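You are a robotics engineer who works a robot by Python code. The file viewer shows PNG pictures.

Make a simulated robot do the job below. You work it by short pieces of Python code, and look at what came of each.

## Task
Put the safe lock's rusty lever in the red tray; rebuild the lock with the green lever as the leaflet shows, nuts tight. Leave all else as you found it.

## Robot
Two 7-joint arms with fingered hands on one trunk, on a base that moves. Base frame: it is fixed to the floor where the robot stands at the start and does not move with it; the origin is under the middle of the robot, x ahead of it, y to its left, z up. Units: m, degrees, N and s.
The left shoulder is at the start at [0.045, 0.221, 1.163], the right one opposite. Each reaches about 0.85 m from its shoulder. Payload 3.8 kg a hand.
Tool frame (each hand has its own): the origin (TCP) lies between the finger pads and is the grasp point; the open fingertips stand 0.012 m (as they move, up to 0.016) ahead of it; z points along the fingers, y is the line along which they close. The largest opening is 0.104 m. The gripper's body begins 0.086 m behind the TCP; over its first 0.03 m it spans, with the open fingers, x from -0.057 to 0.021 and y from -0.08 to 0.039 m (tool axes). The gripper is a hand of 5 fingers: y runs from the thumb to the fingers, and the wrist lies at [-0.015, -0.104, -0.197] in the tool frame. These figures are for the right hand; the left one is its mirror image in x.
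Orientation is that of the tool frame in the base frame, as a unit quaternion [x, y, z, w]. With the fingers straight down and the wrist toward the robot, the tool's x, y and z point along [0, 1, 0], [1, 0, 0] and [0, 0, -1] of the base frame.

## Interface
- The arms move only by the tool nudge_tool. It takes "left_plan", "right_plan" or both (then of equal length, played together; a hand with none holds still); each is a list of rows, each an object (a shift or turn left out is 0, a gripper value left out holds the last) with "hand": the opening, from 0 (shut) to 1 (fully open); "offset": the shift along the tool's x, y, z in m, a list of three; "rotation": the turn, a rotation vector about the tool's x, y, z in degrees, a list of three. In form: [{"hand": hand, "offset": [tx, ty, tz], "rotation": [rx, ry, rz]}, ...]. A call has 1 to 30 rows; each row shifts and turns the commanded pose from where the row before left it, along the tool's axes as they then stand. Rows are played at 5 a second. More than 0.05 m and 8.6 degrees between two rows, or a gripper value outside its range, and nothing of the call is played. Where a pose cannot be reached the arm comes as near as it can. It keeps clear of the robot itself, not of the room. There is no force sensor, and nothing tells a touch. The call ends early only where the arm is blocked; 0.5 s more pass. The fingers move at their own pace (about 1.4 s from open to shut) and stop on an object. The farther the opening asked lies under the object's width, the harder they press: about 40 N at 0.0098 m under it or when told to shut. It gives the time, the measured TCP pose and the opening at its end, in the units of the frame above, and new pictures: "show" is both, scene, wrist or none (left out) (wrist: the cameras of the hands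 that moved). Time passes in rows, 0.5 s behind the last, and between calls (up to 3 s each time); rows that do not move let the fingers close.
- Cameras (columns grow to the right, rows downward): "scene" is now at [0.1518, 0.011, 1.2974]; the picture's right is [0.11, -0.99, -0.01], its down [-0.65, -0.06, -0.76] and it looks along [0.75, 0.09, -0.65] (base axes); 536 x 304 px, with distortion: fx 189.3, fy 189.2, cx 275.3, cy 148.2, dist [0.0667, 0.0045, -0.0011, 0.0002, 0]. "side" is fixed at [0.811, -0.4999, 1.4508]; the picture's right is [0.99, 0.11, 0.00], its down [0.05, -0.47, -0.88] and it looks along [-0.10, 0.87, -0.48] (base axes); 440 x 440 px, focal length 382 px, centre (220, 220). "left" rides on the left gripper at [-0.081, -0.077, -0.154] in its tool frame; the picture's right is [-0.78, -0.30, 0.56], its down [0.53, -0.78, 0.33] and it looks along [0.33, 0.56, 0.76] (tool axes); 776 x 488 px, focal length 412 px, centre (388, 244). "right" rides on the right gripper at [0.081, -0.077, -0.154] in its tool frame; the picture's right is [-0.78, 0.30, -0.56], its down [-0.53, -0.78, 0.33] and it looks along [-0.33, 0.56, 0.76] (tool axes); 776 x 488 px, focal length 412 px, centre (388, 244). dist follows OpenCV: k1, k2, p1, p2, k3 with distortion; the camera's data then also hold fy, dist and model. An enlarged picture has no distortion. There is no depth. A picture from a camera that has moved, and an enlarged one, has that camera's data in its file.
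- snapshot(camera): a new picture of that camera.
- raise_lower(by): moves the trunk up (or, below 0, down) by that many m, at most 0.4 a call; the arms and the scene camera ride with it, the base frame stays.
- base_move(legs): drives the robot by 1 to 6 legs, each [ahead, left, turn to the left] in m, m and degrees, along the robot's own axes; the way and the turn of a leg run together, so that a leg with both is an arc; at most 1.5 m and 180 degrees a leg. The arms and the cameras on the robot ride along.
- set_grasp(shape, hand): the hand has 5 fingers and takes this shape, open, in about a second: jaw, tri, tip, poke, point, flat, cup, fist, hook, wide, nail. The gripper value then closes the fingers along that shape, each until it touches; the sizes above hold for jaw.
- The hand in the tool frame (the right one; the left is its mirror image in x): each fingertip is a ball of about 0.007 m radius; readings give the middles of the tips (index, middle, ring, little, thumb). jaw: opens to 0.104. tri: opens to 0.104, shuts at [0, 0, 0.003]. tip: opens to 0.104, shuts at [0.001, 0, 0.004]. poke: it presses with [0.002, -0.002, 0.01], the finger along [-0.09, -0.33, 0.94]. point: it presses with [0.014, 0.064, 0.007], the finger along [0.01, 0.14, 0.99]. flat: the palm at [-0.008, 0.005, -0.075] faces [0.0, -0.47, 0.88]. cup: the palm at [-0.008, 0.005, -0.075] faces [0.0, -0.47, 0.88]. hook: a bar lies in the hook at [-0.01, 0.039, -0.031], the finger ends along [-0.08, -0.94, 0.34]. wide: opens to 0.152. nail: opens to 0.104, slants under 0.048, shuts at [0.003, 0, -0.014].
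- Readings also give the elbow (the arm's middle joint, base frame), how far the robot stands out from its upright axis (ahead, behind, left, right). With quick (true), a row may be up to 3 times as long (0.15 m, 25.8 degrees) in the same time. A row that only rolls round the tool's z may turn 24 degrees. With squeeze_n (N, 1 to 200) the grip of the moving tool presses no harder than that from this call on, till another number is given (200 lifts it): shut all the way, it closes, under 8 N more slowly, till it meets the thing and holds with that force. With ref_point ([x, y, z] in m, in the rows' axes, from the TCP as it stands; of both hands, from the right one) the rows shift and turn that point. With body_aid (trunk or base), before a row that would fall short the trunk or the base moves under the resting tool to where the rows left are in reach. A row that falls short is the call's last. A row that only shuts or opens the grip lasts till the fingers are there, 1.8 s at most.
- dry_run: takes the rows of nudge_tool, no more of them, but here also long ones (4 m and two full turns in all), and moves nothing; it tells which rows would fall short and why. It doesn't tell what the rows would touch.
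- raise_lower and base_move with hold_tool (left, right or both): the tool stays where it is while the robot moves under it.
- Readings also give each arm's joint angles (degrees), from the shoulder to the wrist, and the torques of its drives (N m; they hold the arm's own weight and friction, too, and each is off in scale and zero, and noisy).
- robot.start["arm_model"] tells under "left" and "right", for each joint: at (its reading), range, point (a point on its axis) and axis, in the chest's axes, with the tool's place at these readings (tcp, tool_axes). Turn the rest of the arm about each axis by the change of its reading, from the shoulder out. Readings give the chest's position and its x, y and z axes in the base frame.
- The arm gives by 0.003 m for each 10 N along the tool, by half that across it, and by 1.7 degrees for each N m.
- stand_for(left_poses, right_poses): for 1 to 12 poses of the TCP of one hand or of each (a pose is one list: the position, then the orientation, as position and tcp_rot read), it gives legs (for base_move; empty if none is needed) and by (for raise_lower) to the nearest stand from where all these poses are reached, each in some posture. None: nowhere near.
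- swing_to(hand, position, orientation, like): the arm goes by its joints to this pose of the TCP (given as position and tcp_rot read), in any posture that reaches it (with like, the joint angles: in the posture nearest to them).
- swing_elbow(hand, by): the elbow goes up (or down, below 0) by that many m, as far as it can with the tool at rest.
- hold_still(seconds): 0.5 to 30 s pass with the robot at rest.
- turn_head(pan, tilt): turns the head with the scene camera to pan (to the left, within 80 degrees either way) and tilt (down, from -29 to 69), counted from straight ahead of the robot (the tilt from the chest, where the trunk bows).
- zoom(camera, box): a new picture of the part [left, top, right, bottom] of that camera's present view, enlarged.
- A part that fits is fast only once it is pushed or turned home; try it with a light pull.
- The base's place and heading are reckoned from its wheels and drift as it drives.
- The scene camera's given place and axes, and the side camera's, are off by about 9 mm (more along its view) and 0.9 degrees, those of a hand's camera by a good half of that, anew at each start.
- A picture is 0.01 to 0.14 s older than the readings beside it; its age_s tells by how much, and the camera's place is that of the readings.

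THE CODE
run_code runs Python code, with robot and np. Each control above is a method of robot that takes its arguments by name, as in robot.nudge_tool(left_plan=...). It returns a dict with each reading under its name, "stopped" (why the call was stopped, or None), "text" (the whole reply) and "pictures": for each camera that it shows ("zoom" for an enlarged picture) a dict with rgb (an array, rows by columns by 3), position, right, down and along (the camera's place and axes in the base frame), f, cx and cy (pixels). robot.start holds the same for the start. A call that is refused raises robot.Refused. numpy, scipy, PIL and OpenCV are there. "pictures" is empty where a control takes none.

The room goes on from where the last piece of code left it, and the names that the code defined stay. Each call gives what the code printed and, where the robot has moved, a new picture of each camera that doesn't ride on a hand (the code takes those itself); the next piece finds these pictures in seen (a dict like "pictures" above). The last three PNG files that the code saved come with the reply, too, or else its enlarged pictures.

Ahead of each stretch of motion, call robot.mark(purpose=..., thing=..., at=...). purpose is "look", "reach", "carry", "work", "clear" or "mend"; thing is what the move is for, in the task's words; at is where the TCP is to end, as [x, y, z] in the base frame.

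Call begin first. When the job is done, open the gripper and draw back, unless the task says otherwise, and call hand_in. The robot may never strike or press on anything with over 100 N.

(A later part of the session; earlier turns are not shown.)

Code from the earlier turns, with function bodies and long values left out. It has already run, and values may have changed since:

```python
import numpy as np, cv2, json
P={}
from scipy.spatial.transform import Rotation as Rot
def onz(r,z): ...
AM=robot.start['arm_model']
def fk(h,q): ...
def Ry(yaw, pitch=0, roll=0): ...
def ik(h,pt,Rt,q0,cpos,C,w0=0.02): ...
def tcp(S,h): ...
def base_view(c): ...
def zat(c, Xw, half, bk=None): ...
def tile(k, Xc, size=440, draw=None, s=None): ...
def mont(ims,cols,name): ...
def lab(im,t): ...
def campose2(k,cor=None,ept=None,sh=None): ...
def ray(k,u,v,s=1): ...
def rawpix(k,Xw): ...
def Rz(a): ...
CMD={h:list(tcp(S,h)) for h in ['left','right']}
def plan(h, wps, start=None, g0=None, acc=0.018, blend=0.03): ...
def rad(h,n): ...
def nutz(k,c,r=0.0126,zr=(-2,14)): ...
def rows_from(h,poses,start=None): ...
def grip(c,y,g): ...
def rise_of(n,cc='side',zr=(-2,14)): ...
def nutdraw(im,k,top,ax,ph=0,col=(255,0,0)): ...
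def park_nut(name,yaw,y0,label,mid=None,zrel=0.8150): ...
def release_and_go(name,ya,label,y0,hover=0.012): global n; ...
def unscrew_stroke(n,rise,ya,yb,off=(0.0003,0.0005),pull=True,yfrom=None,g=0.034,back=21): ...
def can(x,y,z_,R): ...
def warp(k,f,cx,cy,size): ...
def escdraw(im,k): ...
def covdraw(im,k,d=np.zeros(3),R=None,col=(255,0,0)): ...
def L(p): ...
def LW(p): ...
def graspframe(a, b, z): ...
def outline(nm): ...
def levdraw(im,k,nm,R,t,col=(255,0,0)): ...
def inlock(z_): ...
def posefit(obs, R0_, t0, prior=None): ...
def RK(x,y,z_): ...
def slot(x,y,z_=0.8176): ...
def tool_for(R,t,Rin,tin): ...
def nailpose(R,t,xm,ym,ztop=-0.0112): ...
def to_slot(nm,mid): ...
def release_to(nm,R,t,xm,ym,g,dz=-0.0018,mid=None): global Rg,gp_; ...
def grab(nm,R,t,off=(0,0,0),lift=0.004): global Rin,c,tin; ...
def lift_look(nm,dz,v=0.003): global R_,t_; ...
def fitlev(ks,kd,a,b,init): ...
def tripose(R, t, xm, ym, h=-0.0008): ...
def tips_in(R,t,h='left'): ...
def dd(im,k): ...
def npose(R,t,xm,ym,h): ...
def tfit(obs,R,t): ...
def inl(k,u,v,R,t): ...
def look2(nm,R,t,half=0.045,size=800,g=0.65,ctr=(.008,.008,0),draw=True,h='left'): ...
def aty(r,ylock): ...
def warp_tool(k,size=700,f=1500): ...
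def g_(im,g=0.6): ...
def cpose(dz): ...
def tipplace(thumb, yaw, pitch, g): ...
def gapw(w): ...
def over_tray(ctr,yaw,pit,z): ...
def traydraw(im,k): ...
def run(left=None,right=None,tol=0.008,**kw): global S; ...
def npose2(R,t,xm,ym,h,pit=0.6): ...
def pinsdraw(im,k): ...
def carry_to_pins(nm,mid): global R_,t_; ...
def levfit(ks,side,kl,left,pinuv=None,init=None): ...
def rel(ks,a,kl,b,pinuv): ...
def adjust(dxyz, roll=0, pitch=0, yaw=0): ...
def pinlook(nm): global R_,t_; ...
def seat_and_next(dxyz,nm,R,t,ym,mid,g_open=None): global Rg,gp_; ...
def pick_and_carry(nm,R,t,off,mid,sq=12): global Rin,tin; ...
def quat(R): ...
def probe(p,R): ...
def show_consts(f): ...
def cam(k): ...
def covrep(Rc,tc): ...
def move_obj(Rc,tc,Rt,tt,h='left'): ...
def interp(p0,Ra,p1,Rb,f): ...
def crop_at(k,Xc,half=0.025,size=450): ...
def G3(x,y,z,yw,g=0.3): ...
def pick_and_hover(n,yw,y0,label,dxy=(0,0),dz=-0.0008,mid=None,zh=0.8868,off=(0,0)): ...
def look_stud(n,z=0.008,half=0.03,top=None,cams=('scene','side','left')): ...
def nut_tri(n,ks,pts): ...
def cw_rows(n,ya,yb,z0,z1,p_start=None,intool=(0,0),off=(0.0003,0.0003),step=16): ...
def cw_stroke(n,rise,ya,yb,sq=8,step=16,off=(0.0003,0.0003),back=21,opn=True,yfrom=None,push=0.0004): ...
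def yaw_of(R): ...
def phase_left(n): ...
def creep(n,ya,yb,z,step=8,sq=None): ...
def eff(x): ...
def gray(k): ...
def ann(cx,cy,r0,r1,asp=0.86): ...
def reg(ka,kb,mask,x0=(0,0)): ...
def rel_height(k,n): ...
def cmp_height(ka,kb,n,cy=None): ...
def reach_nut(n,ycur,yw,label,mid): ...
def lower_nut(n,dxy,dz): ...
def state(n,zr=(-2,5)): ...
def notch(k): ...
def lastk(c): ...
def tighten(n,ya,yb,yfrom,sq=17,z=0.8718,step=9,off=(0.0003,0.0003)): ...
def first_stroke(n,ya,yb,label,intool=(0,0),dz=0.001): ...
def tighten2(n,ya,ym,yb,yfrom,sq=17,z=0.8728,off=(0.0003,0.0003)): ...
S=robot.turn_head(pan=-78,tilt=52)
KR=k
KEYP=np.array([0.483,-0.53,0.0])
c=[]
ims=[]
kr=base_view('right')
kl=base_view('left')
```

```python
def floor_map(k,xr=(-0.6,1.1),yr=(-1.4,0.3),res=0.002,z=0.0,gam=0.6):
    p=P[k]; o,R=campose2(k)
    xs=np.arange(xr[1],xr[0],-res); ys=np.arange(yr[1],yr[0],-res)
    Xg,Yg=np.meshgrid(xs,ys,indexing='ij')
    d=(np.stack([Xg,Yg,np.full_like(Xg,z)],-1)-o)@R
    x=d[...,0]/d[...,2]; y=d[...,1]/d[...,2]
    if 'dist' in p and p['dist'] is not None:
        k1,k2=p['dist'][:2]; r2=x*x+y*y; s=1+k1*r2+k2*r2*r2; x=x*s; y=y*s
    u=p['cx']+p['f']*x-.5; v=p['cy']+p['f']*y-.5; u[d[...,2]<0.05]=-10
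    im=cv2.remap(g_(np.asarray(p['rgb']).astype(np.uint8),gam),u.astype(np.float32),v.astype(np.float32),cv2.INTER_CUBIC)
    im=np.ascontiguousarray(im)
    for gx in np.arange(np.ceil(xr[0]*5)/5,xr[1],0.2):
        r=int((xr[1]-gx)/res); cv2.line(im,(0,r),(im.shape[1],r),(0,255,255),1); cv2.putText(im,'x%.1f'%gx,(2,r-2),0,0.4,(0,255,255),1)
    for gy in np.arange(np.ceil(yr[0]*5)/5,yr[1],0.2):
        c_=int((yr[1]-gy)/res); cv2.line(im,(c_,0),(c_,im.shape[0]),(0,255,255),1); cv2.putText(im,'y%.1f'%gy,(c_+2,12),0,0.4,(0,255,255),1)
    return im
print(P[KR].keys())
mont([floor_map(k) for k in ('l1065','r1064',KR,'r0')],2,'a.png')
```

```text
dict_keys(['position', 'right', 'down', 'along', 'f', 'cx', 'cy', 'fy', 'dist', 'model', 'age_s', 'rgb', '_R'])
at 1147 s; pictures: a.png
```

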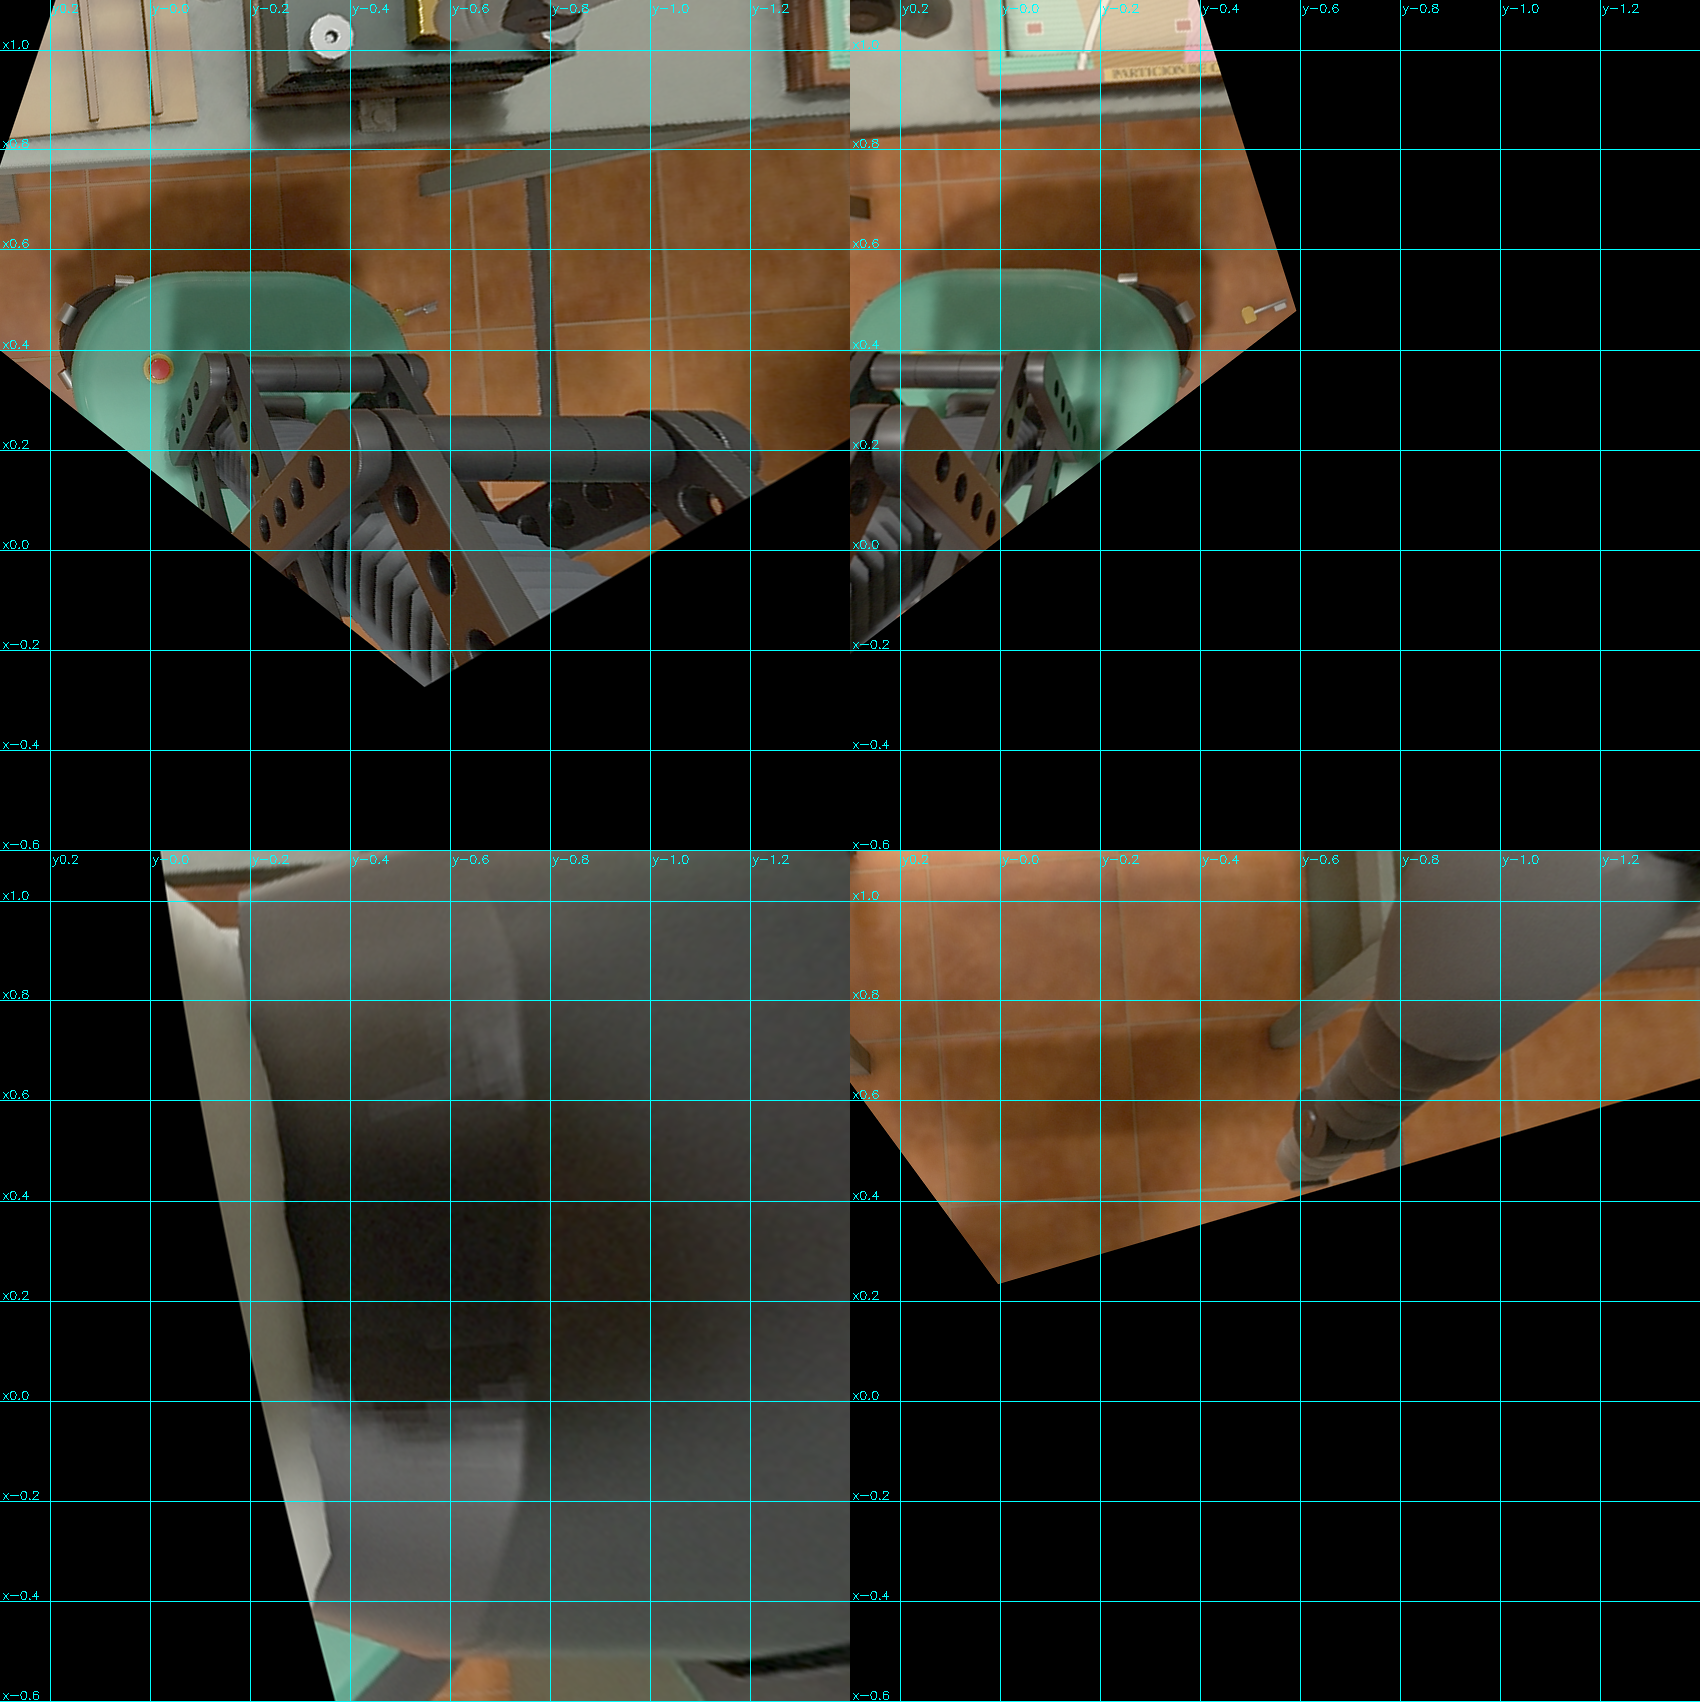

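```python
for uv in ((1608/3,200/3),(1400/3,370/3),(1190/3,565/3)):
    o,d=ray(KR,*uv)
    for yy_ in (-0.66,-0.69):
        t=(yy_-o[1])/d[1]; print(np.round(uv),yy_,np.round(o+t*d,3))
o,d=ray(KR,1580/3,567/3); print('handle',np.round(o+(-0.63-o[1])/d[1]*d,3))
k=zat('right',KEYP,0.07); im=g_(tile(k,None,900),0.7); mont([im],1,'a.png'); KKEY=k; print(k,im.shape)
mont([floor_map(k,(0.41,0.55),(-0.60,-0.46),0.0002,0.004)],1,'b.png')
print(AM.keys() if hasattr(AM,'keys') else AM); print(AM['right'])
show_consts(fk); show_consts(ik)
```

```text
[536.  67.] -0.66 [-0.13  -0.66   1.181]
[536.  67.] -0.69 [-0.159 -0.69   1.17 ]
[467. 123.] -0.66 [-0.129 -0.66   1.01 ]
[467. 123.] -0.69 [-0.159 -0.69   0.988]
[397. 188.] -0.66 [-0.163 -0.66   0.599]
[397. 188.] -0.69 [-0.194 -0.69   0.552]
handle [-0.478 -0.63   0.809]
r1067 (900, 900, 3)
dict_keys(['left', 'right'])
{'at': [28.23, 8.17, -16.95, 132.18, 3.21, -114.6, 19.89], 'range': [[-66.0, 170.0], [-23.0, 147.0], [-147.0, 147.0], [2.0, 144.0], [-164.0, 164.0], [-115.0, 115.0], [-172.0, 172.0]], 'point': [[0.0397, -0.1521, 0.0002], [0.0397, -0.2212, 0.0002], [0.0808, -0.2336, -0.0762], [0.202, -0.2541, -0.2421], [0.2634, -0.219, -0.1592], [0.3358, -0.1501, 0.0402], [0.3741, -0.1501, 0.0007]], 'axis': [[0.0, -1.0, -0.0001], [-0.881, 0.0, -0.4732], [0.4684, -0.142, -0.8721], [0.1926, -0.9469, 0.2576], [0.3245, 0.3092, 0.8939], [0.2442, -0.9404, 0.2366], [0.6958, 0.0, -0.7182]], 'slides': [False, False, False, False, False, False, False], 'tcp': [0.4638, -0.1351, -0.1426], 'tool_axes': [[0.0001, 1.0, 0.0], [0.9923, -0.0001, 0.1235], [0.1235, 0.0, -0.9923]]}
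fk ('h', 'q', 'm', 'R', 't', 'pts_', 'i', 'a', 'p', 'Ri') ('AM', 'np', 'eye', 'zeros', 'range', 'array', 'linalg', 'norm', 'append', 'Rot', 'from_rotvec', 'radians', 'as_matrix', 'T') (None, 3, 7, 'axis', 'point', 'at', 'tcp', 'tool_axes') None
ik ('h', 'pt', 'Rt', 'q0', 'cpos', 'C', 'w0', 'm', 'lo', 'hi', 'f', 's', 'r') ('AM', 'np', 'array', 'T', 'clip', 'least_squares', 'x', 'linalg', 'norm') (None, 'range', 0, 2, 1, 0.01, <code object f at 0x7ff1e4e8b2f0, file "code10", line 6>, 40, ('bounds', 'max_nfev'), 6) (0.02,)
at 1150 s; pictures: a.png, b.png
```

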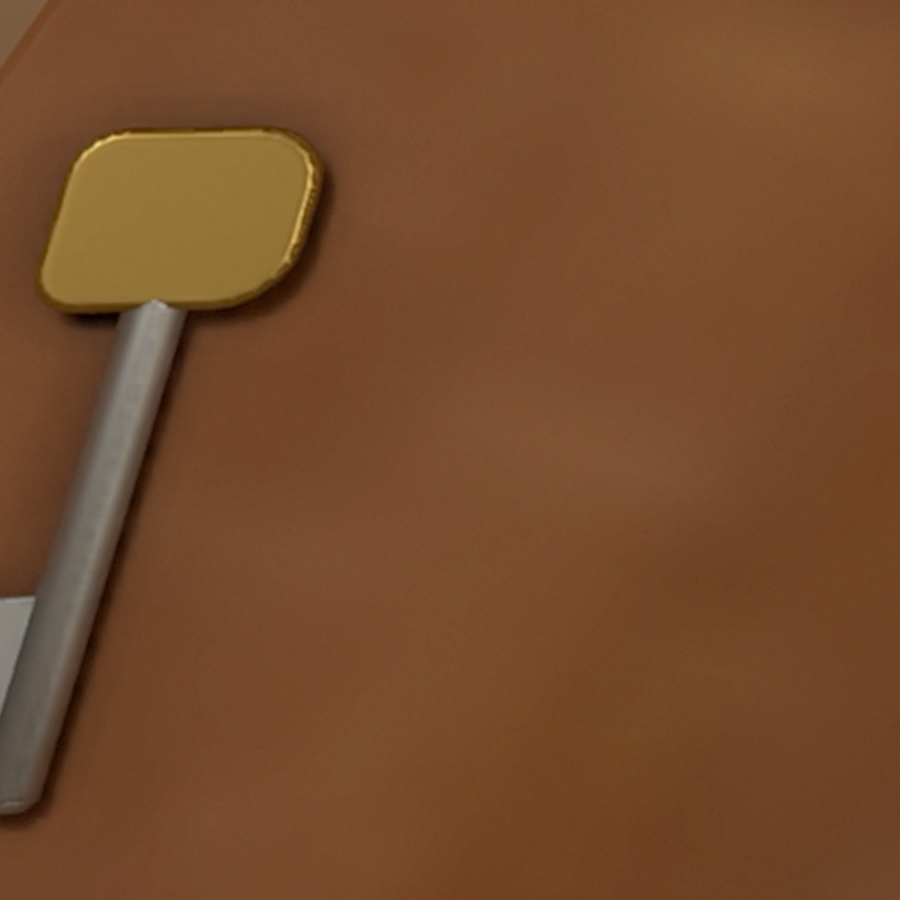

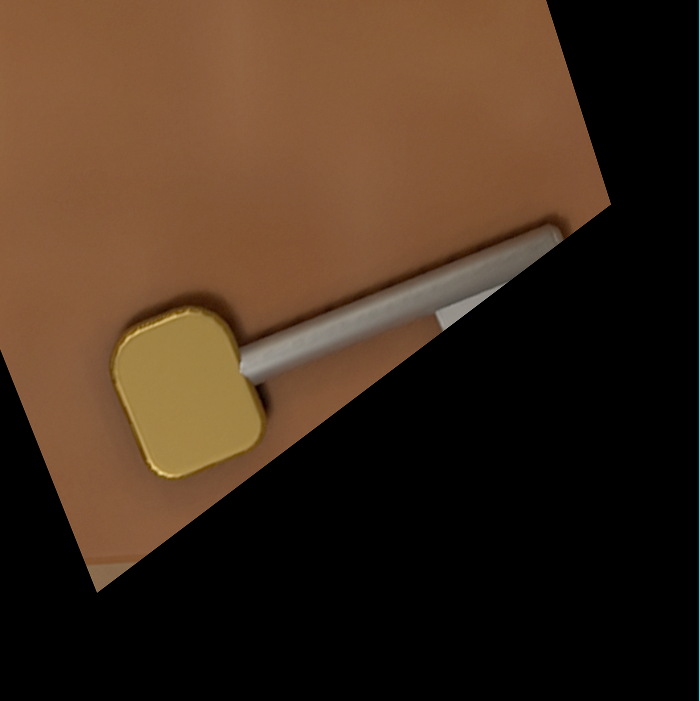

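```python
WR=np.array([-0.015,-0.104,-0.197]); FT=np.array([-0.0025,0.059,0.0035])
def floor_pose(pt,thumb_az,sh,ft=FT):
    # tool pose with the point ft at pt, the wrist on the line to the shoulder, the thumb toward azimuth thumb_az
    d=np.asarray(pt,float)-sh; d/=np.linalg.norm(d)
    a=np.radians(thumb_az); xw=np.array([np.sin(a),-np.cos(a),0])   # tool x (right hand): thumb - 90 deg
    dt=(ft-WR)/np.linalg.norm(ft-WR)
    R,_=Rot.align_vectors([d,xw],[dt,[1,0,0]],weights=[100,1]); R=R.as_matrix()
    return np.asarray(pt,float)-R@ft,R
bx,by,bh=S['robot x, y, heading']; B=np.array([bx,by,0.0]); RB=Rz(bh)
sh=B+RB@np.array([0.151,-0.221,0.871])
for rf,z in (((0.262,-0.30),0.007),((0.262,-0.30),0.02),((0.28,-0.32),0.007),((0.31,-0.24),0.007),((0.15,-0.36),0.007)):
    pt=B+RB@np.array([rf[0],rf[1],z]); p,R=floor_pose(pt,93,sh)
    r=robot.stand_for(right_poses=[[float(x) for x in p]+[float(x) for x in Rot.from_matrix(R).as_quat()]])
    print(rf,z,np.round(p,3),'|',r['text'][:300])
```

```text
(0.262, -0.3) 0.007 [ 0.58  -0.356  0.043] | legs: None
by: None
(0.262, -0.3) 0.02 [ 0.58  -0.356  0.055] | legs: None
by: None
(0.28, -0.32) 0.007 [ 0.597 -0.375  0.041] | legs: None
by: None
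(0.31, -0.24) 0.007 [ 0.626 -0.299  0.045] | legs: None
by: None
(0.15, -0.36) 0.007 [ 0.473 -0.413  0.039] | legs: None
by: None
at 1152 s; pictures: scene, side
```

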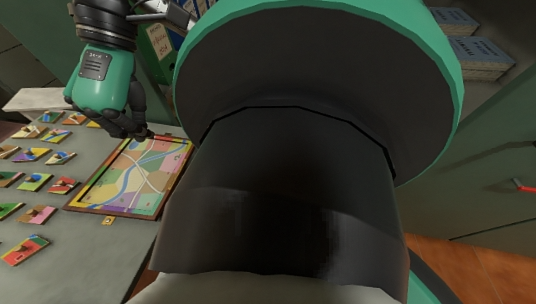

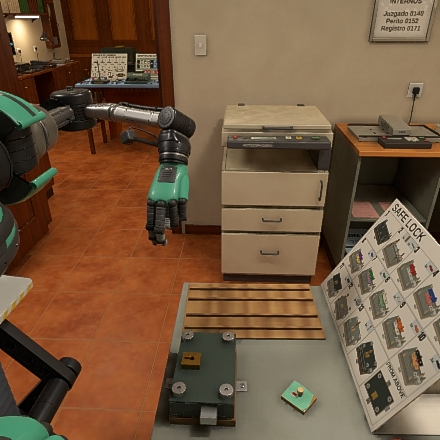

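```python
import time
for rf,z in (((0.262,-0.30),0.04),((0.262,-0.30),0.07),((0.262,-0.30),0.11)):
    pt=B+RB@np.array([rf[0],rf[1],z]); p,R=floor_pose(pt,93,sh)
    t0=time.time(); r=robot.stand_for(right_poses=[[float(x) for x in p]+[float(x) for x in Rot.from_matrix(R).as_quat()]])
    print(rf,z,np.round(p,3),'|',r['text'][:300].replace('\n',' '),round(time.time()-t0,1))
print(CMD['right'][0],tcp(S,'right')[0])
for rf,z in (((0.262,-0.30),0.007),((0.262,-0.30),0.025),((0.28,-0.32),0.007),((0.15,-0.36),0.007),((0.15,-0.36),0.025)):
    pt=B+RB@np.array([rf[0],rf[1],z]); p,R=floor_pose(pt,93,sh)
    t0=time.time(); r=robot.dry_run(right_plan=rows_from('right',[(p,R,1.0)]))
    print(rf,z,np.round(p,3),'|',r['text'][:600].replace('\n',' '),round(time.time()-t0,1))
```

```text
(0.262, -0.3) 0.04 [ 0.58  -0.356  0.075] | legs: None by: None 1.0
(0.262, -0.3) 0.07 [ 0.58  -0.356  0.105] | legs: [] by: -0.3 0.2
(0.262, -0.3) 0.11 [ 0.58  -0.355  0.145] | legs: [] by: -0.3 0.2
[ 0.6191 -0.3602  1.0781] [ 0.62   -0.3608  1.0801]
(0.262, -0.3) 0.007 [ 0.58  -0.356  0.043] | right hand would fall short: row 1 (row 1: the arm is stretched; short by 0.415 m and 70.0 degrees; no clear posture reaches the last pose from here; with body_aid the robot looks for a place from which the rows are in reach) right fingertips at the last pose, as now bent (base frame): [[0.584, -0.352, 0.045], [0.566, -0.352, 0.048], [0.55, -0.389, 0.099], [0.539, -0.391, 0.103], [0.578, -0.368, 0.04]] 0.5
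(0.262, -0.3) 0.025 [ 0.58  -0.356  0.06 ] | right hand would fall short: row 1 (row 1: the arm is stretched; short by 0.396 m and 68.0 degrees; the last pose is in reach with the trunk moved by -0.3 m; with body_aid the robot looks for a place from which the rows are in reach) right fingertips at the last pose, as now bent (base frame): [[0.584, -0.352, 0.063], [0.566, -0.352, 0.066], [0.55, -0.389, 0.117], [0.539, -0.391, 0.121], [0.578, -0.368, 0.058]] 0.4
(0.28, -0.32) 0.007 [ 0.597 -0.375  0.041] | right hand would fall short: row 1 (row 1: the arm is stretched; short by 0.421 m and 71.0 degrees; no clear posture reaches the last pose from here; with body_aid the robot looks for a place from which the rows are in reach) right fingertips at the last pose, as now bent (base frame): [[0.601, -0.371, 0.044], [0.583, -0.372, 0.046], [0.566, -0.407, 0.098], [0.555, -0.409, 0.102], [0.595, -0.387, 0.039]] 0.7
(0.15, -0.36) 0.007 [ 0.473 -0.413  0.039] | right hand would fall short: row 1 (row 1: the arm is stretched; short by 0.399 m and 68.0 degrees; no clear posture reaches the last pose from here; with body_aid the robot looks for a place from which the rows are in reach) right fingertips at the last pose, as now bent (base frame): [[0.477, -0.409, 0.041], [0.46, -0.409, 0.046], [0.45, -0.442, 0.101], [0.439, -0.443, 0.107], [0.47, -0.425, 0.038]] 0.5
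(0.15, -0.36) 0.025 [ 0.473 -0.413  0.057] | right hand would fall short: row 1 (row 1: the arm is stretched; short by 0.379 m and 66.0 degrees; the last pose is in reach with the trunk moved by -0.3 m; with body_aid the robot looks for a place from which the rows are in reach) right fingertips at the last pose, as now bent (base frame): [[0.477, -0.409, 0.059], [0.46, -0.409, 0.064], [0.45, -0.442, 0.119], [0.439, -0.443, 0.125], [0.47, -0.425, 0.056]] 0.4
at 1154 s; pictures: scene, side
```

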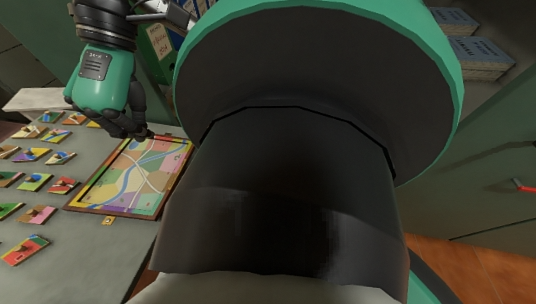

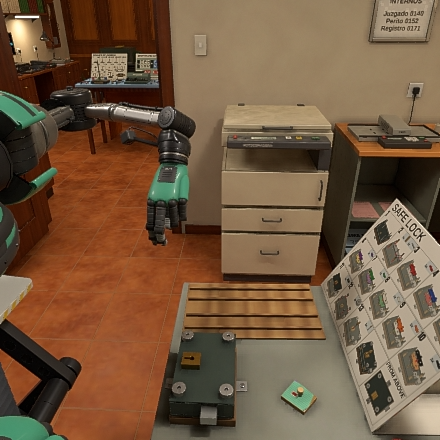

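```python
def ok(p,R):
    r=robot.dry_run(right_plan=rows_from('right',[(p,R,1.0)])); return 'in reach with the trunk' in r['text']
res={}
for rf in ((0.262,-0.30),(0.24,-0.28),(0.22,-0.26),(0.28,-0.22),(0.15,-0.36),(0.15,-0.33),(0.05,-0.33),(0.32,-0.36)):
    lo,hi=-0.005,0.045
    pt=B+RB@np.array([rf[0],rf[1],hi])
    if not ok(*floor_pose(pt,93,sh)): print(rf,'not even at',hi); continue
    for i in range(5):
        m=(lo+hi)/2; pt=B+RB@np.array([rf[0],rf[1],m])
        if ok(*floor_pose(pt,93,sh)): hi=m
        else: lo=m
    res[rf]=hi; print(rf,round(hi,4))
```

```text
(0.262, -0.3) 0.0231
(0.24, -0.28) 0.0184
(0.22, -0.26) not even at 0.045
(0.28, -0.22) not even at 0.045
(0.15, -0.36) 0.0231
(0.15, -0.33) 0.0184
(0.05, -0.33) not even at 0.045
(0.32, -0.36) 0.0403
at 1158 s; pictures: scene, side
```

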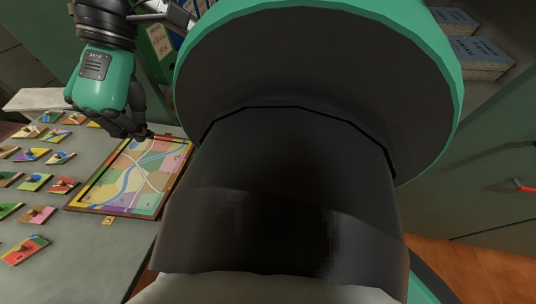

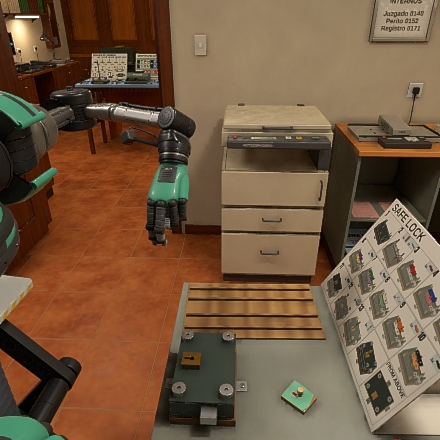

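```python
G=np.array([0.4795,-0.5154,0.0]); psi=20.0
Bt=G-Rz(psi)@np.array([0.252,-0.297,0]); th=np.radians(psi-bh)
V=np.array([[np.sin(th),-(1-np.cos(th))],[1-np.cos(th),np.sin(th)]])/th
v1=np.array([-0.19,-0.03]); B1=B[:2]+RB[:2,:2]@V@v1
v2=Rz(psi)[:2,:2].T@(Bt[:2]-B1); print(Bt,B1,v2)
HOME=(bx,by,bh)
robot.mark(purpose='mend',thing='key on the floor',at=[0.48,-0.515,0.04])
S=robot.turn_head(pan=-40,tilt=62)
S=robot.base_move(legs=[[float(v1[0]),float(v1[1]),float(np.degrees(th))],[float(v2[0]),float(v2[1]),0.0]])
print(S['text'])
for h in ('left','right'): CMD[h]=[x.copy() for x in tcp(S,h)]
kr=base_view('right'); ks_=base_view('scene')
mont([floor_map(kr,(-0.1,0.9),(-0.95,0.05),0.00125),floor_map(ks_,(-0.1,0.9),(-0.95,0.05),0.00125)],2,'a.png')
```

```text
[ 0.1411 -0.3225  0.    ] [ 0.1417 -0.1633] [-0.055  -0.1494]
time: 1162.5
left_position: [0.3328, 0.0258, 1.0612]
left_tcp_rot: [0.986, 0.167, 0.001, -0.001]
left_gripper_width: 0.0492
left_shape: tri
left_fingertips: [[-0.0091, 0.0315, 0.004], [0.0072, 0.0314, 0.0044], [0.025, -0.007, -0.0547], [0.0359, -0.0076, -0.0616], [0.0007, -0.0324, 0.0028]]
left_joint angles: [92.5, 97.0, -87.4, 129.4, 123.7, -73.0, -63.2]
left_joint torques: [6.2, 0.86, 8.12, -0.94, 0.83, 0.34, 0.12]
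left_elbow: [-0.0178, 0.166, 1.2491]
right_position: [0.5125, -0.4611, 1.0808]
right_tcp_rot: [-0.187, 0.982, -0.002, 0.0]
right_gripper_width: 0.0003
right_shape: tri
right_fingertips: [[0.0066, -0.0027, 0.002], [-0.0105, -0.006, -0.0016], [-0.0249, -0.0051, -0.064], [-0.0364, -0.0077, -0.0687], [-0.0001, 0.0115, -0.0029]]
right_joint angles: [6.7, 54.5, 17.3, 128.6, 104.9, -105.5, -48.0]
right_joint torques: [5.45, 9.94, 7.49, 2.41, 0.62, 0.7, 0.11]
right_elbow: [0.365, -0.7351, 1.0888]
trunk travel left (down, up): [-0.321, 0.136]
robot x, y, heading: [0.1433, -0.3238, 20.1]
stands out: [0.367, 0.388, 0.582, 0.539]
chest position: [0.1304, -0.3256, 1.2494]
chest axes: [[0.9368, 0.3459, -0.0513], [-0.3465, 0.938, -0.0022], [0.0474, 0.0198, 0.9987]]
head pan, tilt: [-40.1, 61.9]
at 1163 s; pictures: scene, side, a.png
```

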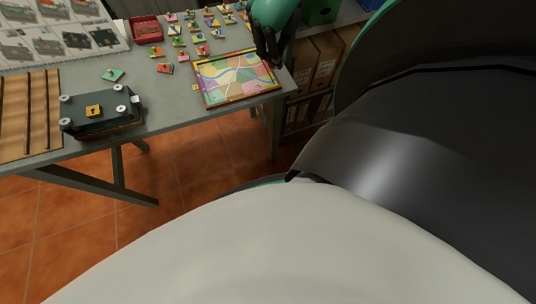

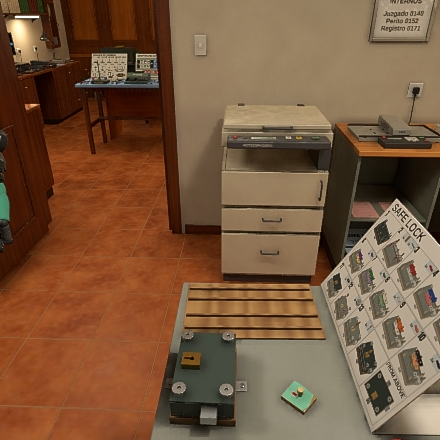

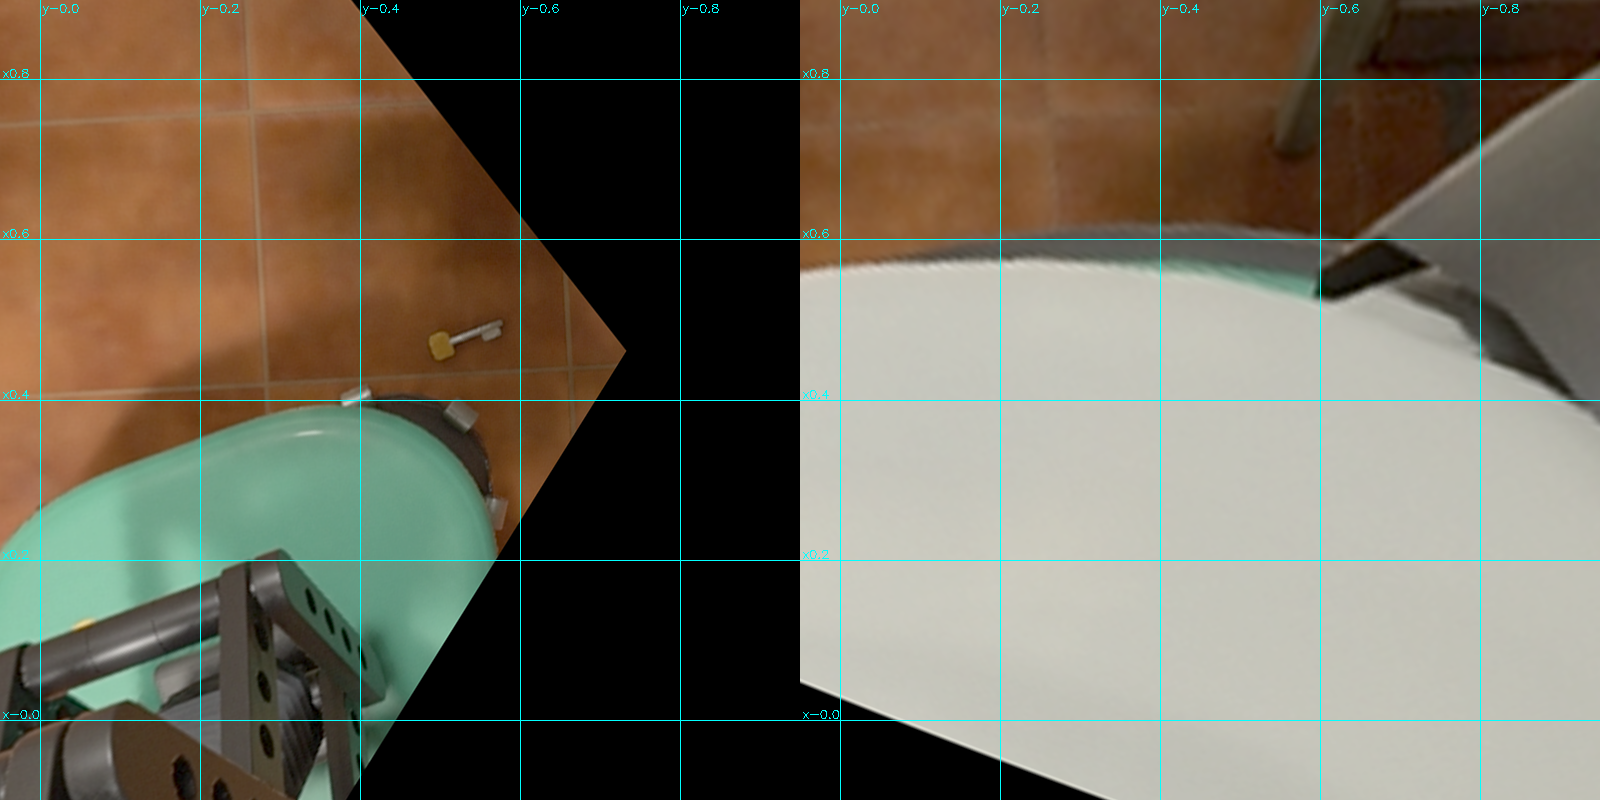

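```python
S=robot.raise_lower(by=-0.321)
print(S['text'])
for h in ('left','right'): CMD[h]=[x.copy() for x in tcp(S,h)]
C=np.array(S['chest axes']).T; cpos=np.array(S['chest position'])
SH=cpos+C@np.array([0.0397,-0.2212,0.0002]); print('shoulder',SH)
```

```text
time: 1169.1
left_position: [0.3424, 0.0271, 0.6809]
left_tcp_rot: [0.982, 0.168, -0.09, 0.014]
left_gripper_width: 0.0492
left_shape: tri
left_fingertips: [[-0.0091, 0.0315, 0.004], [0.0072, 0.0314, 0.0044], [0.0258, -0.0078, -0.0548], [0.0359, -0.0076, -0.0616], [0.0007, -0.0324, 0.0028]]
left_joint angles: [83.7, 119.2, -58.9, 143.8, 138.3, -69.7, -71.7]
left_joint torques: [2.08, 4.53, 5.93, -2.25, 0.68, 0.17, 0.16]
left_elbow: [0.0399, 0.1592, 0.9545]
right_position: [0.5265, -0.4589, 0.7139]
right_tcp_rot: [-0.187, 0.98, -0.013, -0.069]
right_gripper_width: 0.0003
right_shape: tri
right_fingertips: [[0.0066, -0.0027, 0.002], [-0.0105, -0.006, -0.0016], [-0.0249, -0.0051, -0.064], [-0.0364, -0.0077, -0.0687], [-0.0001, 0.0115, -0.0029]]
right_joint angles: [11.9, 50.0, 43.3, 143.9, 118.3, -112.3, -39.2]
right_joint torques: [2.28, 8.28, 6.55, 1.56, 0.8, 0.62, 0.1]
right_elbow: [0.4118, -0.7096, 0.7026]
trunk travel left (down, up): [0.0, 0.456]
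robot x, y, heading: [0.1431, -0.3239, 20.1]
stands out: [0.411, 0.388, 0.562, 0.534]
chest position: [0.2555, -0.2811, 0.8908]
chest axes: [[0.8058, 0.2976, -0.5119], [-0.3464, 0.9381, 0.0], [0.4802, 0.1773, 0.859]]
head pan, tilt: [-40.1, 61.9]
the left hand was carried 0.013 m aside
the right hand was carried 0.014 m aside
shoulder [ 0.3642 -0.4768  0.8706]
at 1169 s; pictures: scene, side
```

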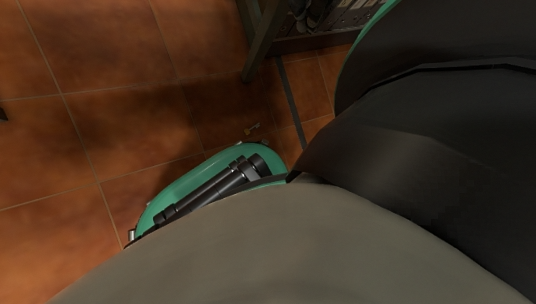

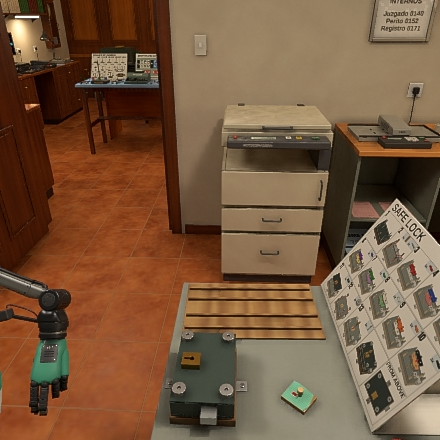

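```python
KEYP=np.array([0.483,-0.533,0.004])
k1=zat('scene',KEYP,0.08); tile(k1,None,800); k2=zat('right',KEYP,0.08); tile(k2,None,800)
xr,yr=(0.42,0.54),(-0.60,-0.47)
mont([floor_map(k,xr,yr,0.0002,0.004,gam=0.5) for k in (k1,k2)],2,'a.png')
G=np.array([0.477,-0.522,0.007])
p0,R0c=CMD['right']
for z in (0.10,0.007,0.002,-0.003):
    p,R=floor_pose(np.array([G[0],G[1],z]),112.6,SH)
    for sgn,mids in (('cw',(50,-10)),('ccw',(170,230))):
        w=[(np.array([0.53,-0.50,0.58]),Ry(mids[0]),1.0),(np.array([0.52,-0.52,0.42]),Ry(mids[1]),1.0),(p+[0.01,0,0.12],R,1.0),(p,R,1.0)]
        r=robot.dry_run(right_plan=rows_from('right',w)); print(z,sgn,r['text'][:420].replace('\n',' '))
```

```text
0.1 cw right hand would fall short: row 1, 2, 3, 4 (row 1: joint 4 at its end (1 is at the shoulder); short by 0.138 m and 61.0 degrees; another posture of the arm reaches the last pose; with body_aid the robot looks for a place from which the rows are in reach) right fingertips at the last pose, as now bent (base frame): [[0.461, -0.472, 0.135], [0.444, -0.478, 0.138], [0.442, -0.517, 0.189], [0.432, -0.522, 0.194], [0.46,
0.1 ccw every row is in reach right fingertips at the last pose, as now bent (base frame): [[0.46, -0.472, 0.135], [0.444, -0.478, 0.138], [0.441, -0.517, 0.189], [0.431, -0.522, 0.194], [0.46, -0.489, 0.131]]
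0.007 cw right hand would fall short: row 1, 2, 3 (row 1: joint 4 at its end (1 is at the shoulder); short by 0.138 m and 61.0 degrees; another posture of the arm reaches the last pose; with body_aid the robot looks for a place from which the rows are in reach) right fingertips at the last pose, as now bent (base frame): [[0.461, -0.472, 0.042], [0.444, -0.478, 0.046], [0.442, -0.518, 0.097], [0.432, -0.523, 0.102], [0.46, -0
0.007 ccw every row is in reach right fingertips at the last pose, as now bent (base frame): [[0.46, -0.472, 0.042], [0.444, -0.478, 0.046], [0.442, -0.518, 0.097], [0.432, -0.523, 0.102], [0.46, -0.489, 0.038]]
0.002 cw right hand would fall short: row 1, 2, 3 (row 1: joint 4 at its end (1 is at the shoulder); short by 0.138 m and 61.0 degrees; another posture of the arm reaches the last pose; with body_aid the robot looks for a place from which the rows are in reach) right fingertips at the last pose, as now bent (base frame): [[0.461, -0.472, 0.037], [0.444, -0.478, 0.041], [0.442, -0.518, 0.092], [0.433, -0.523, 0.097], [0.46, -0
0.002 ccw every row is in reach right fingertips at the last pose, as now bent (base frame): [[0.461, -0.472, 0.037], [0.444, -0.478, 0.041], [0.442, -0.518, 0.092], [0.432, -0.523, 0.097], [0.46, -0.489, 0.033]]
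-0.003 cw right hand would fall short: row 1, 2, 3 (row 1: joint 4 at its end (1 is at the shoulder); short by 0.138 m and 61.0 degrees; another posture of the arm reaches the last pose; with body_aid the robot looks for a place from which the rows are in reach) right fingertips at the last pose, as now bent (base frame): [[0.461, -0.472, 0.033], [0.444, -0.478, 0.036], [0.442, -0.517, 0.087], [0.433, -0.523, 0.092], [0.46, -0
-0.003 ccw every row is in reach right fingertips at the last pose, as now bent (base frame): [[0.461, -0.472, 0.033], [0.444, -0.478, 0.036], [0.442, -0.517, 0.087], [0.433, -0.523, 0.092], [0.46, -0.488, 0.028]]
at 1173 s; pictures: scene, side, a.png
```

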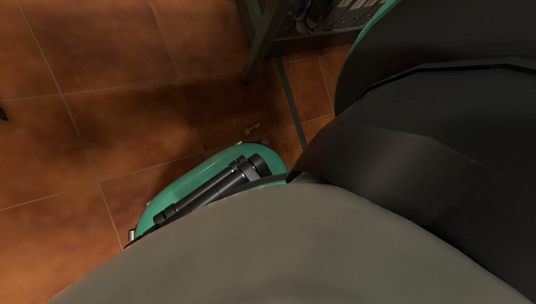

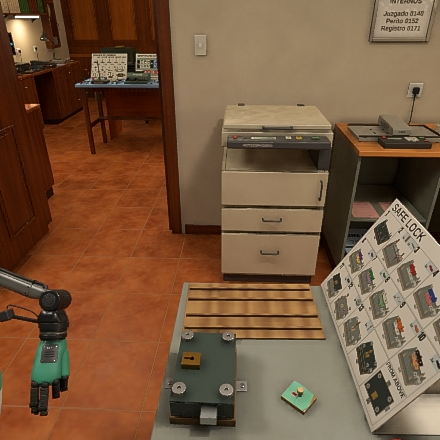

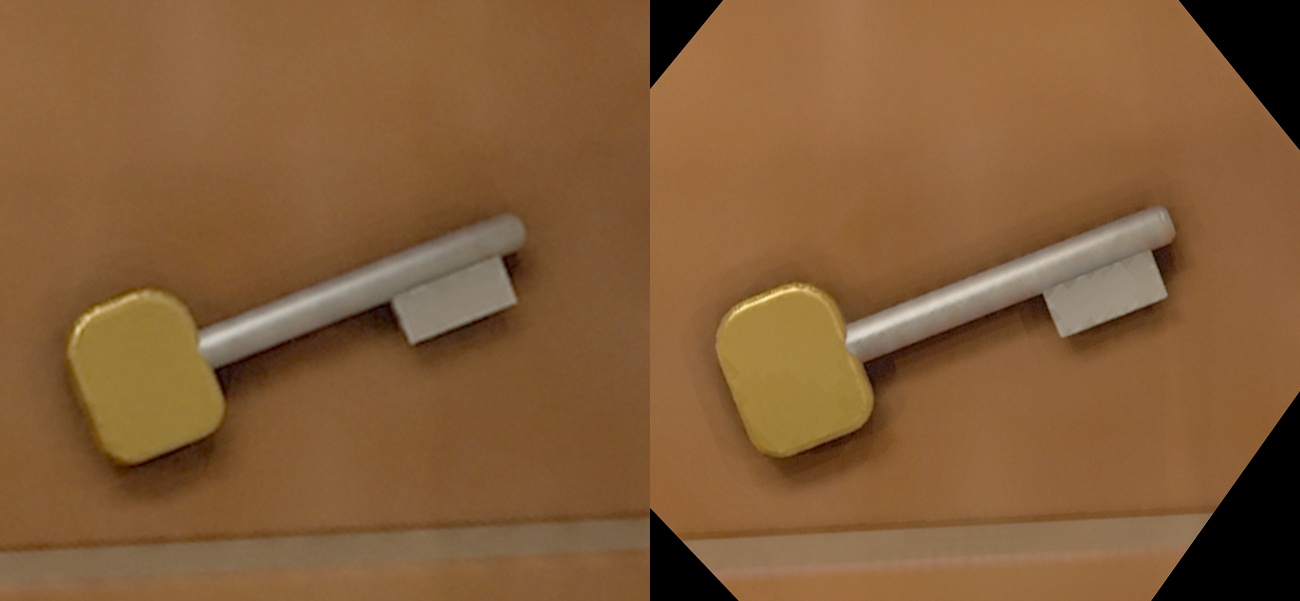

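```python
KA=-69.4; ka=np.array([np.cos(np.radians(KA)),np.sin(np.radians(KA)),0]); KB=np.array([0.4703,-0.5105,0.004])
G=KB+0.0085*ka; G[2]=0.007
pF,RF=floor_pose(G,KA+180,SH); print(pF,RF)
pH=pF+[0,0,0.045]
def ftw(pt,R): return np.array(pt)-R@FT
wps=[(np.array([0.50,-0.49,0.60]),Ry(128,-15),0.03,0.04),(np.array([0.485,-0.51,0.48]),Ry(170,-28),0.06,0.04),(np.array([0.49,-0.51,0.32]),Ry(235,-34),0.09,0.04),(pF+[0.012,0,0.15],RF,0.104,0.04),(pH,RF,0.104,0.02)]
rows=plan('right',wps,blend=0.04); print(len(rows))
r=robot.dry_run(right_plan=rows_from('right',rows[::2]+[rows[-1]])); print(r['text'][:200])
q=np.array(S['right_joint angles'],float)
print(fk('right',q))
```

```text
[ 0.4572 -0.4743  0.043 ] [[ 0.9332  0.3222 -0.1592]
 [ 0.3557 -0.7646  0.5375]
 [ 0.0514 -0.5582 -0.8281]]
34
right hand would fall short: row 1, 2, 3, 4, 5, 6, 7, 8, 9, 10, 11 (row 1: joint 4 at its end (1 is at the shoulder); short by 0.013 m and 3.0 degrees; another posture of the arm reaches the last pose
(array([ 0.2552, -0.2605, -0.0528]), array([[-0.9219, -0.0187,  0.387 ],
       [-0.0216,  0.9997, -0.0031],
       [-0.3869, -0.0112, -0.922 ]]), [array([ 0.0397, -0.1521,  0.0002]), array([ 0.0397, -0.2212,  0.0002]), array([ 0.0514, -0.2883, -0.0549]), array([ 0.0963, -0.4579, -0.1639]), array([ 0.1392, -0.444 , -0.0646]), array([ 0.1947, -0.364 ,  0.136 ]), array([ 0.2111, -0.331 ,  0.0952])])
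at 1175 s; pictures: scene, side
```

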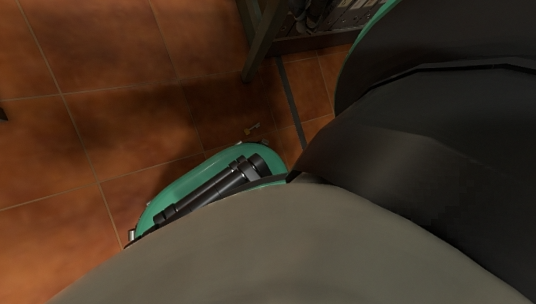

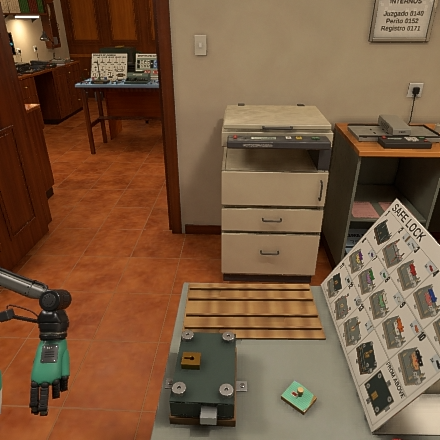

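```python
p0,R0c=CMD['right']; print('wrist now',p0+R0c@WR, np.linalg.norm(p0+R0c@WR-SH))
def byw(w,R,g,st=0.04): return (np.array(w)-R@WR,R,g,st)
wps=[byw((0.555,-0.64,0.84),Ry(120,-5),0.02),byw((0.52,-0.68,0.71),Ry(150,-22),0.05),byw((0.48,-0.63,0.55),Ry(210,-33),0.08),(pF+[0.010,-0.02,0.16],RF,0.104,0.04),(pH,RF,0.104,0.02)]
rows=plan('right',wps,blend=0.04); print(len(rows))
r=robot.dry_run(right_plan=rows_from('right',rows[::2]+[rows[-1]])); print(r['text'][:200])
qq=q.copy()
for i,(p,R,g) in enumerate(rows):
    out=ik('right',p,R,qq,cpos,C); qq=np.array(out[0]); f=fk('right',qq)
    if i%3==0: print(i,np.round(qq),np.round(out[1:],3),'elbow',np.round(cpos+C@f[2][3],2),'wrist',np.round(p+R@WR,2),'cam',np.round(p+R@[0.081,-0.077,-0.154],2))
```

```text
wrist now [ 0.6043 -0.54    0.9068] 0.2508865512553766
36
right hand would fall short: row 2, 3 (row 2: joint 4, 6 at its end (1 is at the shoulder); short by 0.073 m and 6.0 degrees; another posture of the arm reaches the last pose; with body_aid the robot 
0 [   6.   50.   47.  142.  118. -113.  -45.] [8.115] elbow [ 0.4  -0.72  0.71] wrist [ 0.6  -0.55  0.9 ] cam [ 0.5  -0.57  0.87]
3 [ -25.   36.   67.  142.  108. -113.  -85.] [5.801] elbow [ 0.27 -0.72  0.74] wrist [ 0.56 -0.63  0.84] cam [ 0.46 -0.66  0.8 ]
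6 [ -35.   28.   60.  139.   83. -106. -121.] [0.003] elbow [ 0.21 -0.7   0.76] wrist [ 0.54 -0.66  0.77] cam [ 0.46 -0.72  0.72]
9 [ -42.   27.   49.  133.   64.  -90. -147.] [0.002] elbow [ 0.2  -0.7   0.78] wrist [ 0.52 -0.67  0.7 ] cam [ 0.47 -0.76  0.64]
12 [ -43.   31.   38.  130.   53.  -78. -162.] [0.001] elbow [ 0.21 -0.71  0.78] wrist [ 0.5  -0.65  0.64] cam [ 0.49 -0.75  0.59]
15 [ -45.   43.   25.  123.   46.  -60. -170.] [0.004] elbow [ 0.26 -0.74  0.79] wrist [ 0.49 -0.64  0.59] cam [ 0.51 -0.73  0.53]
18 [ -42.   59.    8.  116.   37.  -46. -170.] [0.002] elbow [ 0.33 -0.76  0.8 ] wrist [ 0.48 -0.62  0.54] cam [ 0.53 -0.7   0.49]
21 [ -24.   69.  -17.  112.   26.  -41. -170.] [0.006] elbow [ 0.38 -0.76  0.78] wrist [ 0.46 -0.59  0.51] cam [ 0.55 -0.64  0.46]
24 [  15.   72.  -63.  107.   16.  -39. -170.] [0.023] elbow [ 0.44 -0.74  0.76] wrist [ 0.46 -0.57  0.47] cam [ 0.55 -0.58  0.42]
27 [  52.   65. -106.  100.    8.  -38. -170.] [0.012] elbow [ 0.49 -0.7   0.73] wrist [ 0.45 -0.54  0.44] cam [ 0.55 -0.52  0.39]
30 [  59.   54. -118.   90.    5.  -35. -169.] [0.001] elbow [ 0.51 -0.66  0.69] wrist [ 0.45 -0.52  0.4 ] cam [ 0.54 -0.49  0.35]
33 [  53.   42. -116.   72.    5.  -30. -166.] [0.002] elbow [ 0.5  -0.62  0.65] wrist [ 0.44 -0.51  0.34] cam [ 0.54 -0.48  0.3 ]
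at 1177 s; pictures: scene, side
```

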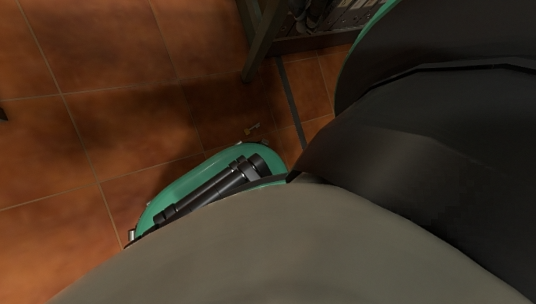

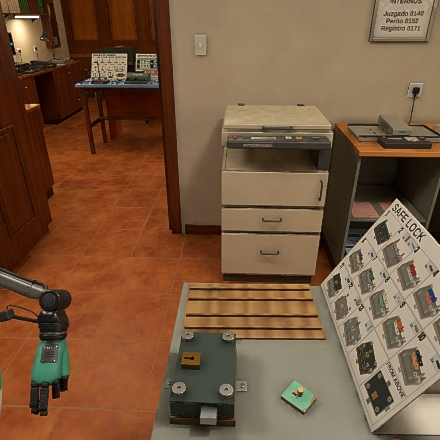

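```python
pH2=pF+[0.006,0,0.10]
sols=[]
for q0 in ([0,10,0,60,0,-20,20],[0,10,30,60,60,-20,-20],[10,10,-30,60,90,-20,0],[0,10,20,60,120,20,-40],[0,10,0,60,-60,-20,60]):
    out=ik('right',pH2,RF,np.array(q0,float),cpos,C); qs=np.array(out[0]); sols.append(qs)
    mx=[]
    for a in np.linspace(0,1,21):
        qa=q+(qs-q)*a; t,R,pts=fk('right',qa); Rw=C@R; tw=cpos+C@t
        ptsw=[cpos+C@x for x in pts[3:]]+[tw,tw+Rw@[0.081,-0.077,-0.154],tw+Rw@[0,0.06,0]]
        mx.append((max(x[0] for x in ptsw),tw))
    print(np.round(qs),np.round(out[1:],3),'max x',np.round(max(m[0] for m in mx),3),'elbow',np.round(cpos+C@fk('right',qs)[2][3],2))
    print('   ',[np.round(m[1],2).tolist() for m in mx[::4]])
```

```text
[  1. -14.  26.  80.   1. -43.  60.] [0.012] max x 0.75 elbow [ 0.23 -0.47  0.61]
    [[0.53, -0.46, 0.71], [0.62, -0.45, 0.65], [0.69, -0.48, 0.54], [0.68, -0.52, 0.38], [0.59, -0.53, 0.24], [0.46, -0.47, 0.14]]
[  5. -21.  36.  80.  -1. -43.  49.] [0.039] max x 0.767 elbow [ 0.24 -0.43  0.61]
    [[0.53, -0.46, 0.71], [0.63, -0.46, 0.66], [0.7, -0.5, 0.55], [0.69, -0.55, 0.39], [0.6, -0.55, 0.24], [0.46, -0.47, 0.14]]
[ -4.  -1.  10.  80.   4. -42.  78.] [0.165] max x 0.726 elbow [ 0.23 -0.53  0.61]
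    [[0.53, -0.46, 0.71], [0.61, -0.44, 0.65], [0.67, -0.46, 0.52], [0.66, -0.49, 0.37], [0.58, -0.5, 0.24], [0.46, -0.47, 0.14]]
[   4.  -21.   29.   80.  162.   42. -113.] [24.899] max x 0.863 elbow [ 0.24 -0.43  0.61]
    [[0.53, -0.46, 0.71], [0.62, -0.39, 0.76], [0.76, -0.45, 0.76], [0.83, -0.57, 0.59], [0.72, -0.61, 0.32], [0.46, -0.47, 0.14]]
[ -3.  -4.  14.  80.   3. -43.  73.] [0.015] max x 0.732 elbow [ 0.23 -0.51  0.61]
    [[0.53, -0.46, 0.71], [0.61, -0.45, 0.65], [0.67, -0.47, 0.53], [0.66, -0.5, 0.38], [0.58, -0.51, 0.24], [0.46, -0.47, 0.14]]
at 1177 s; pictures: none, as the robot has not moved
```

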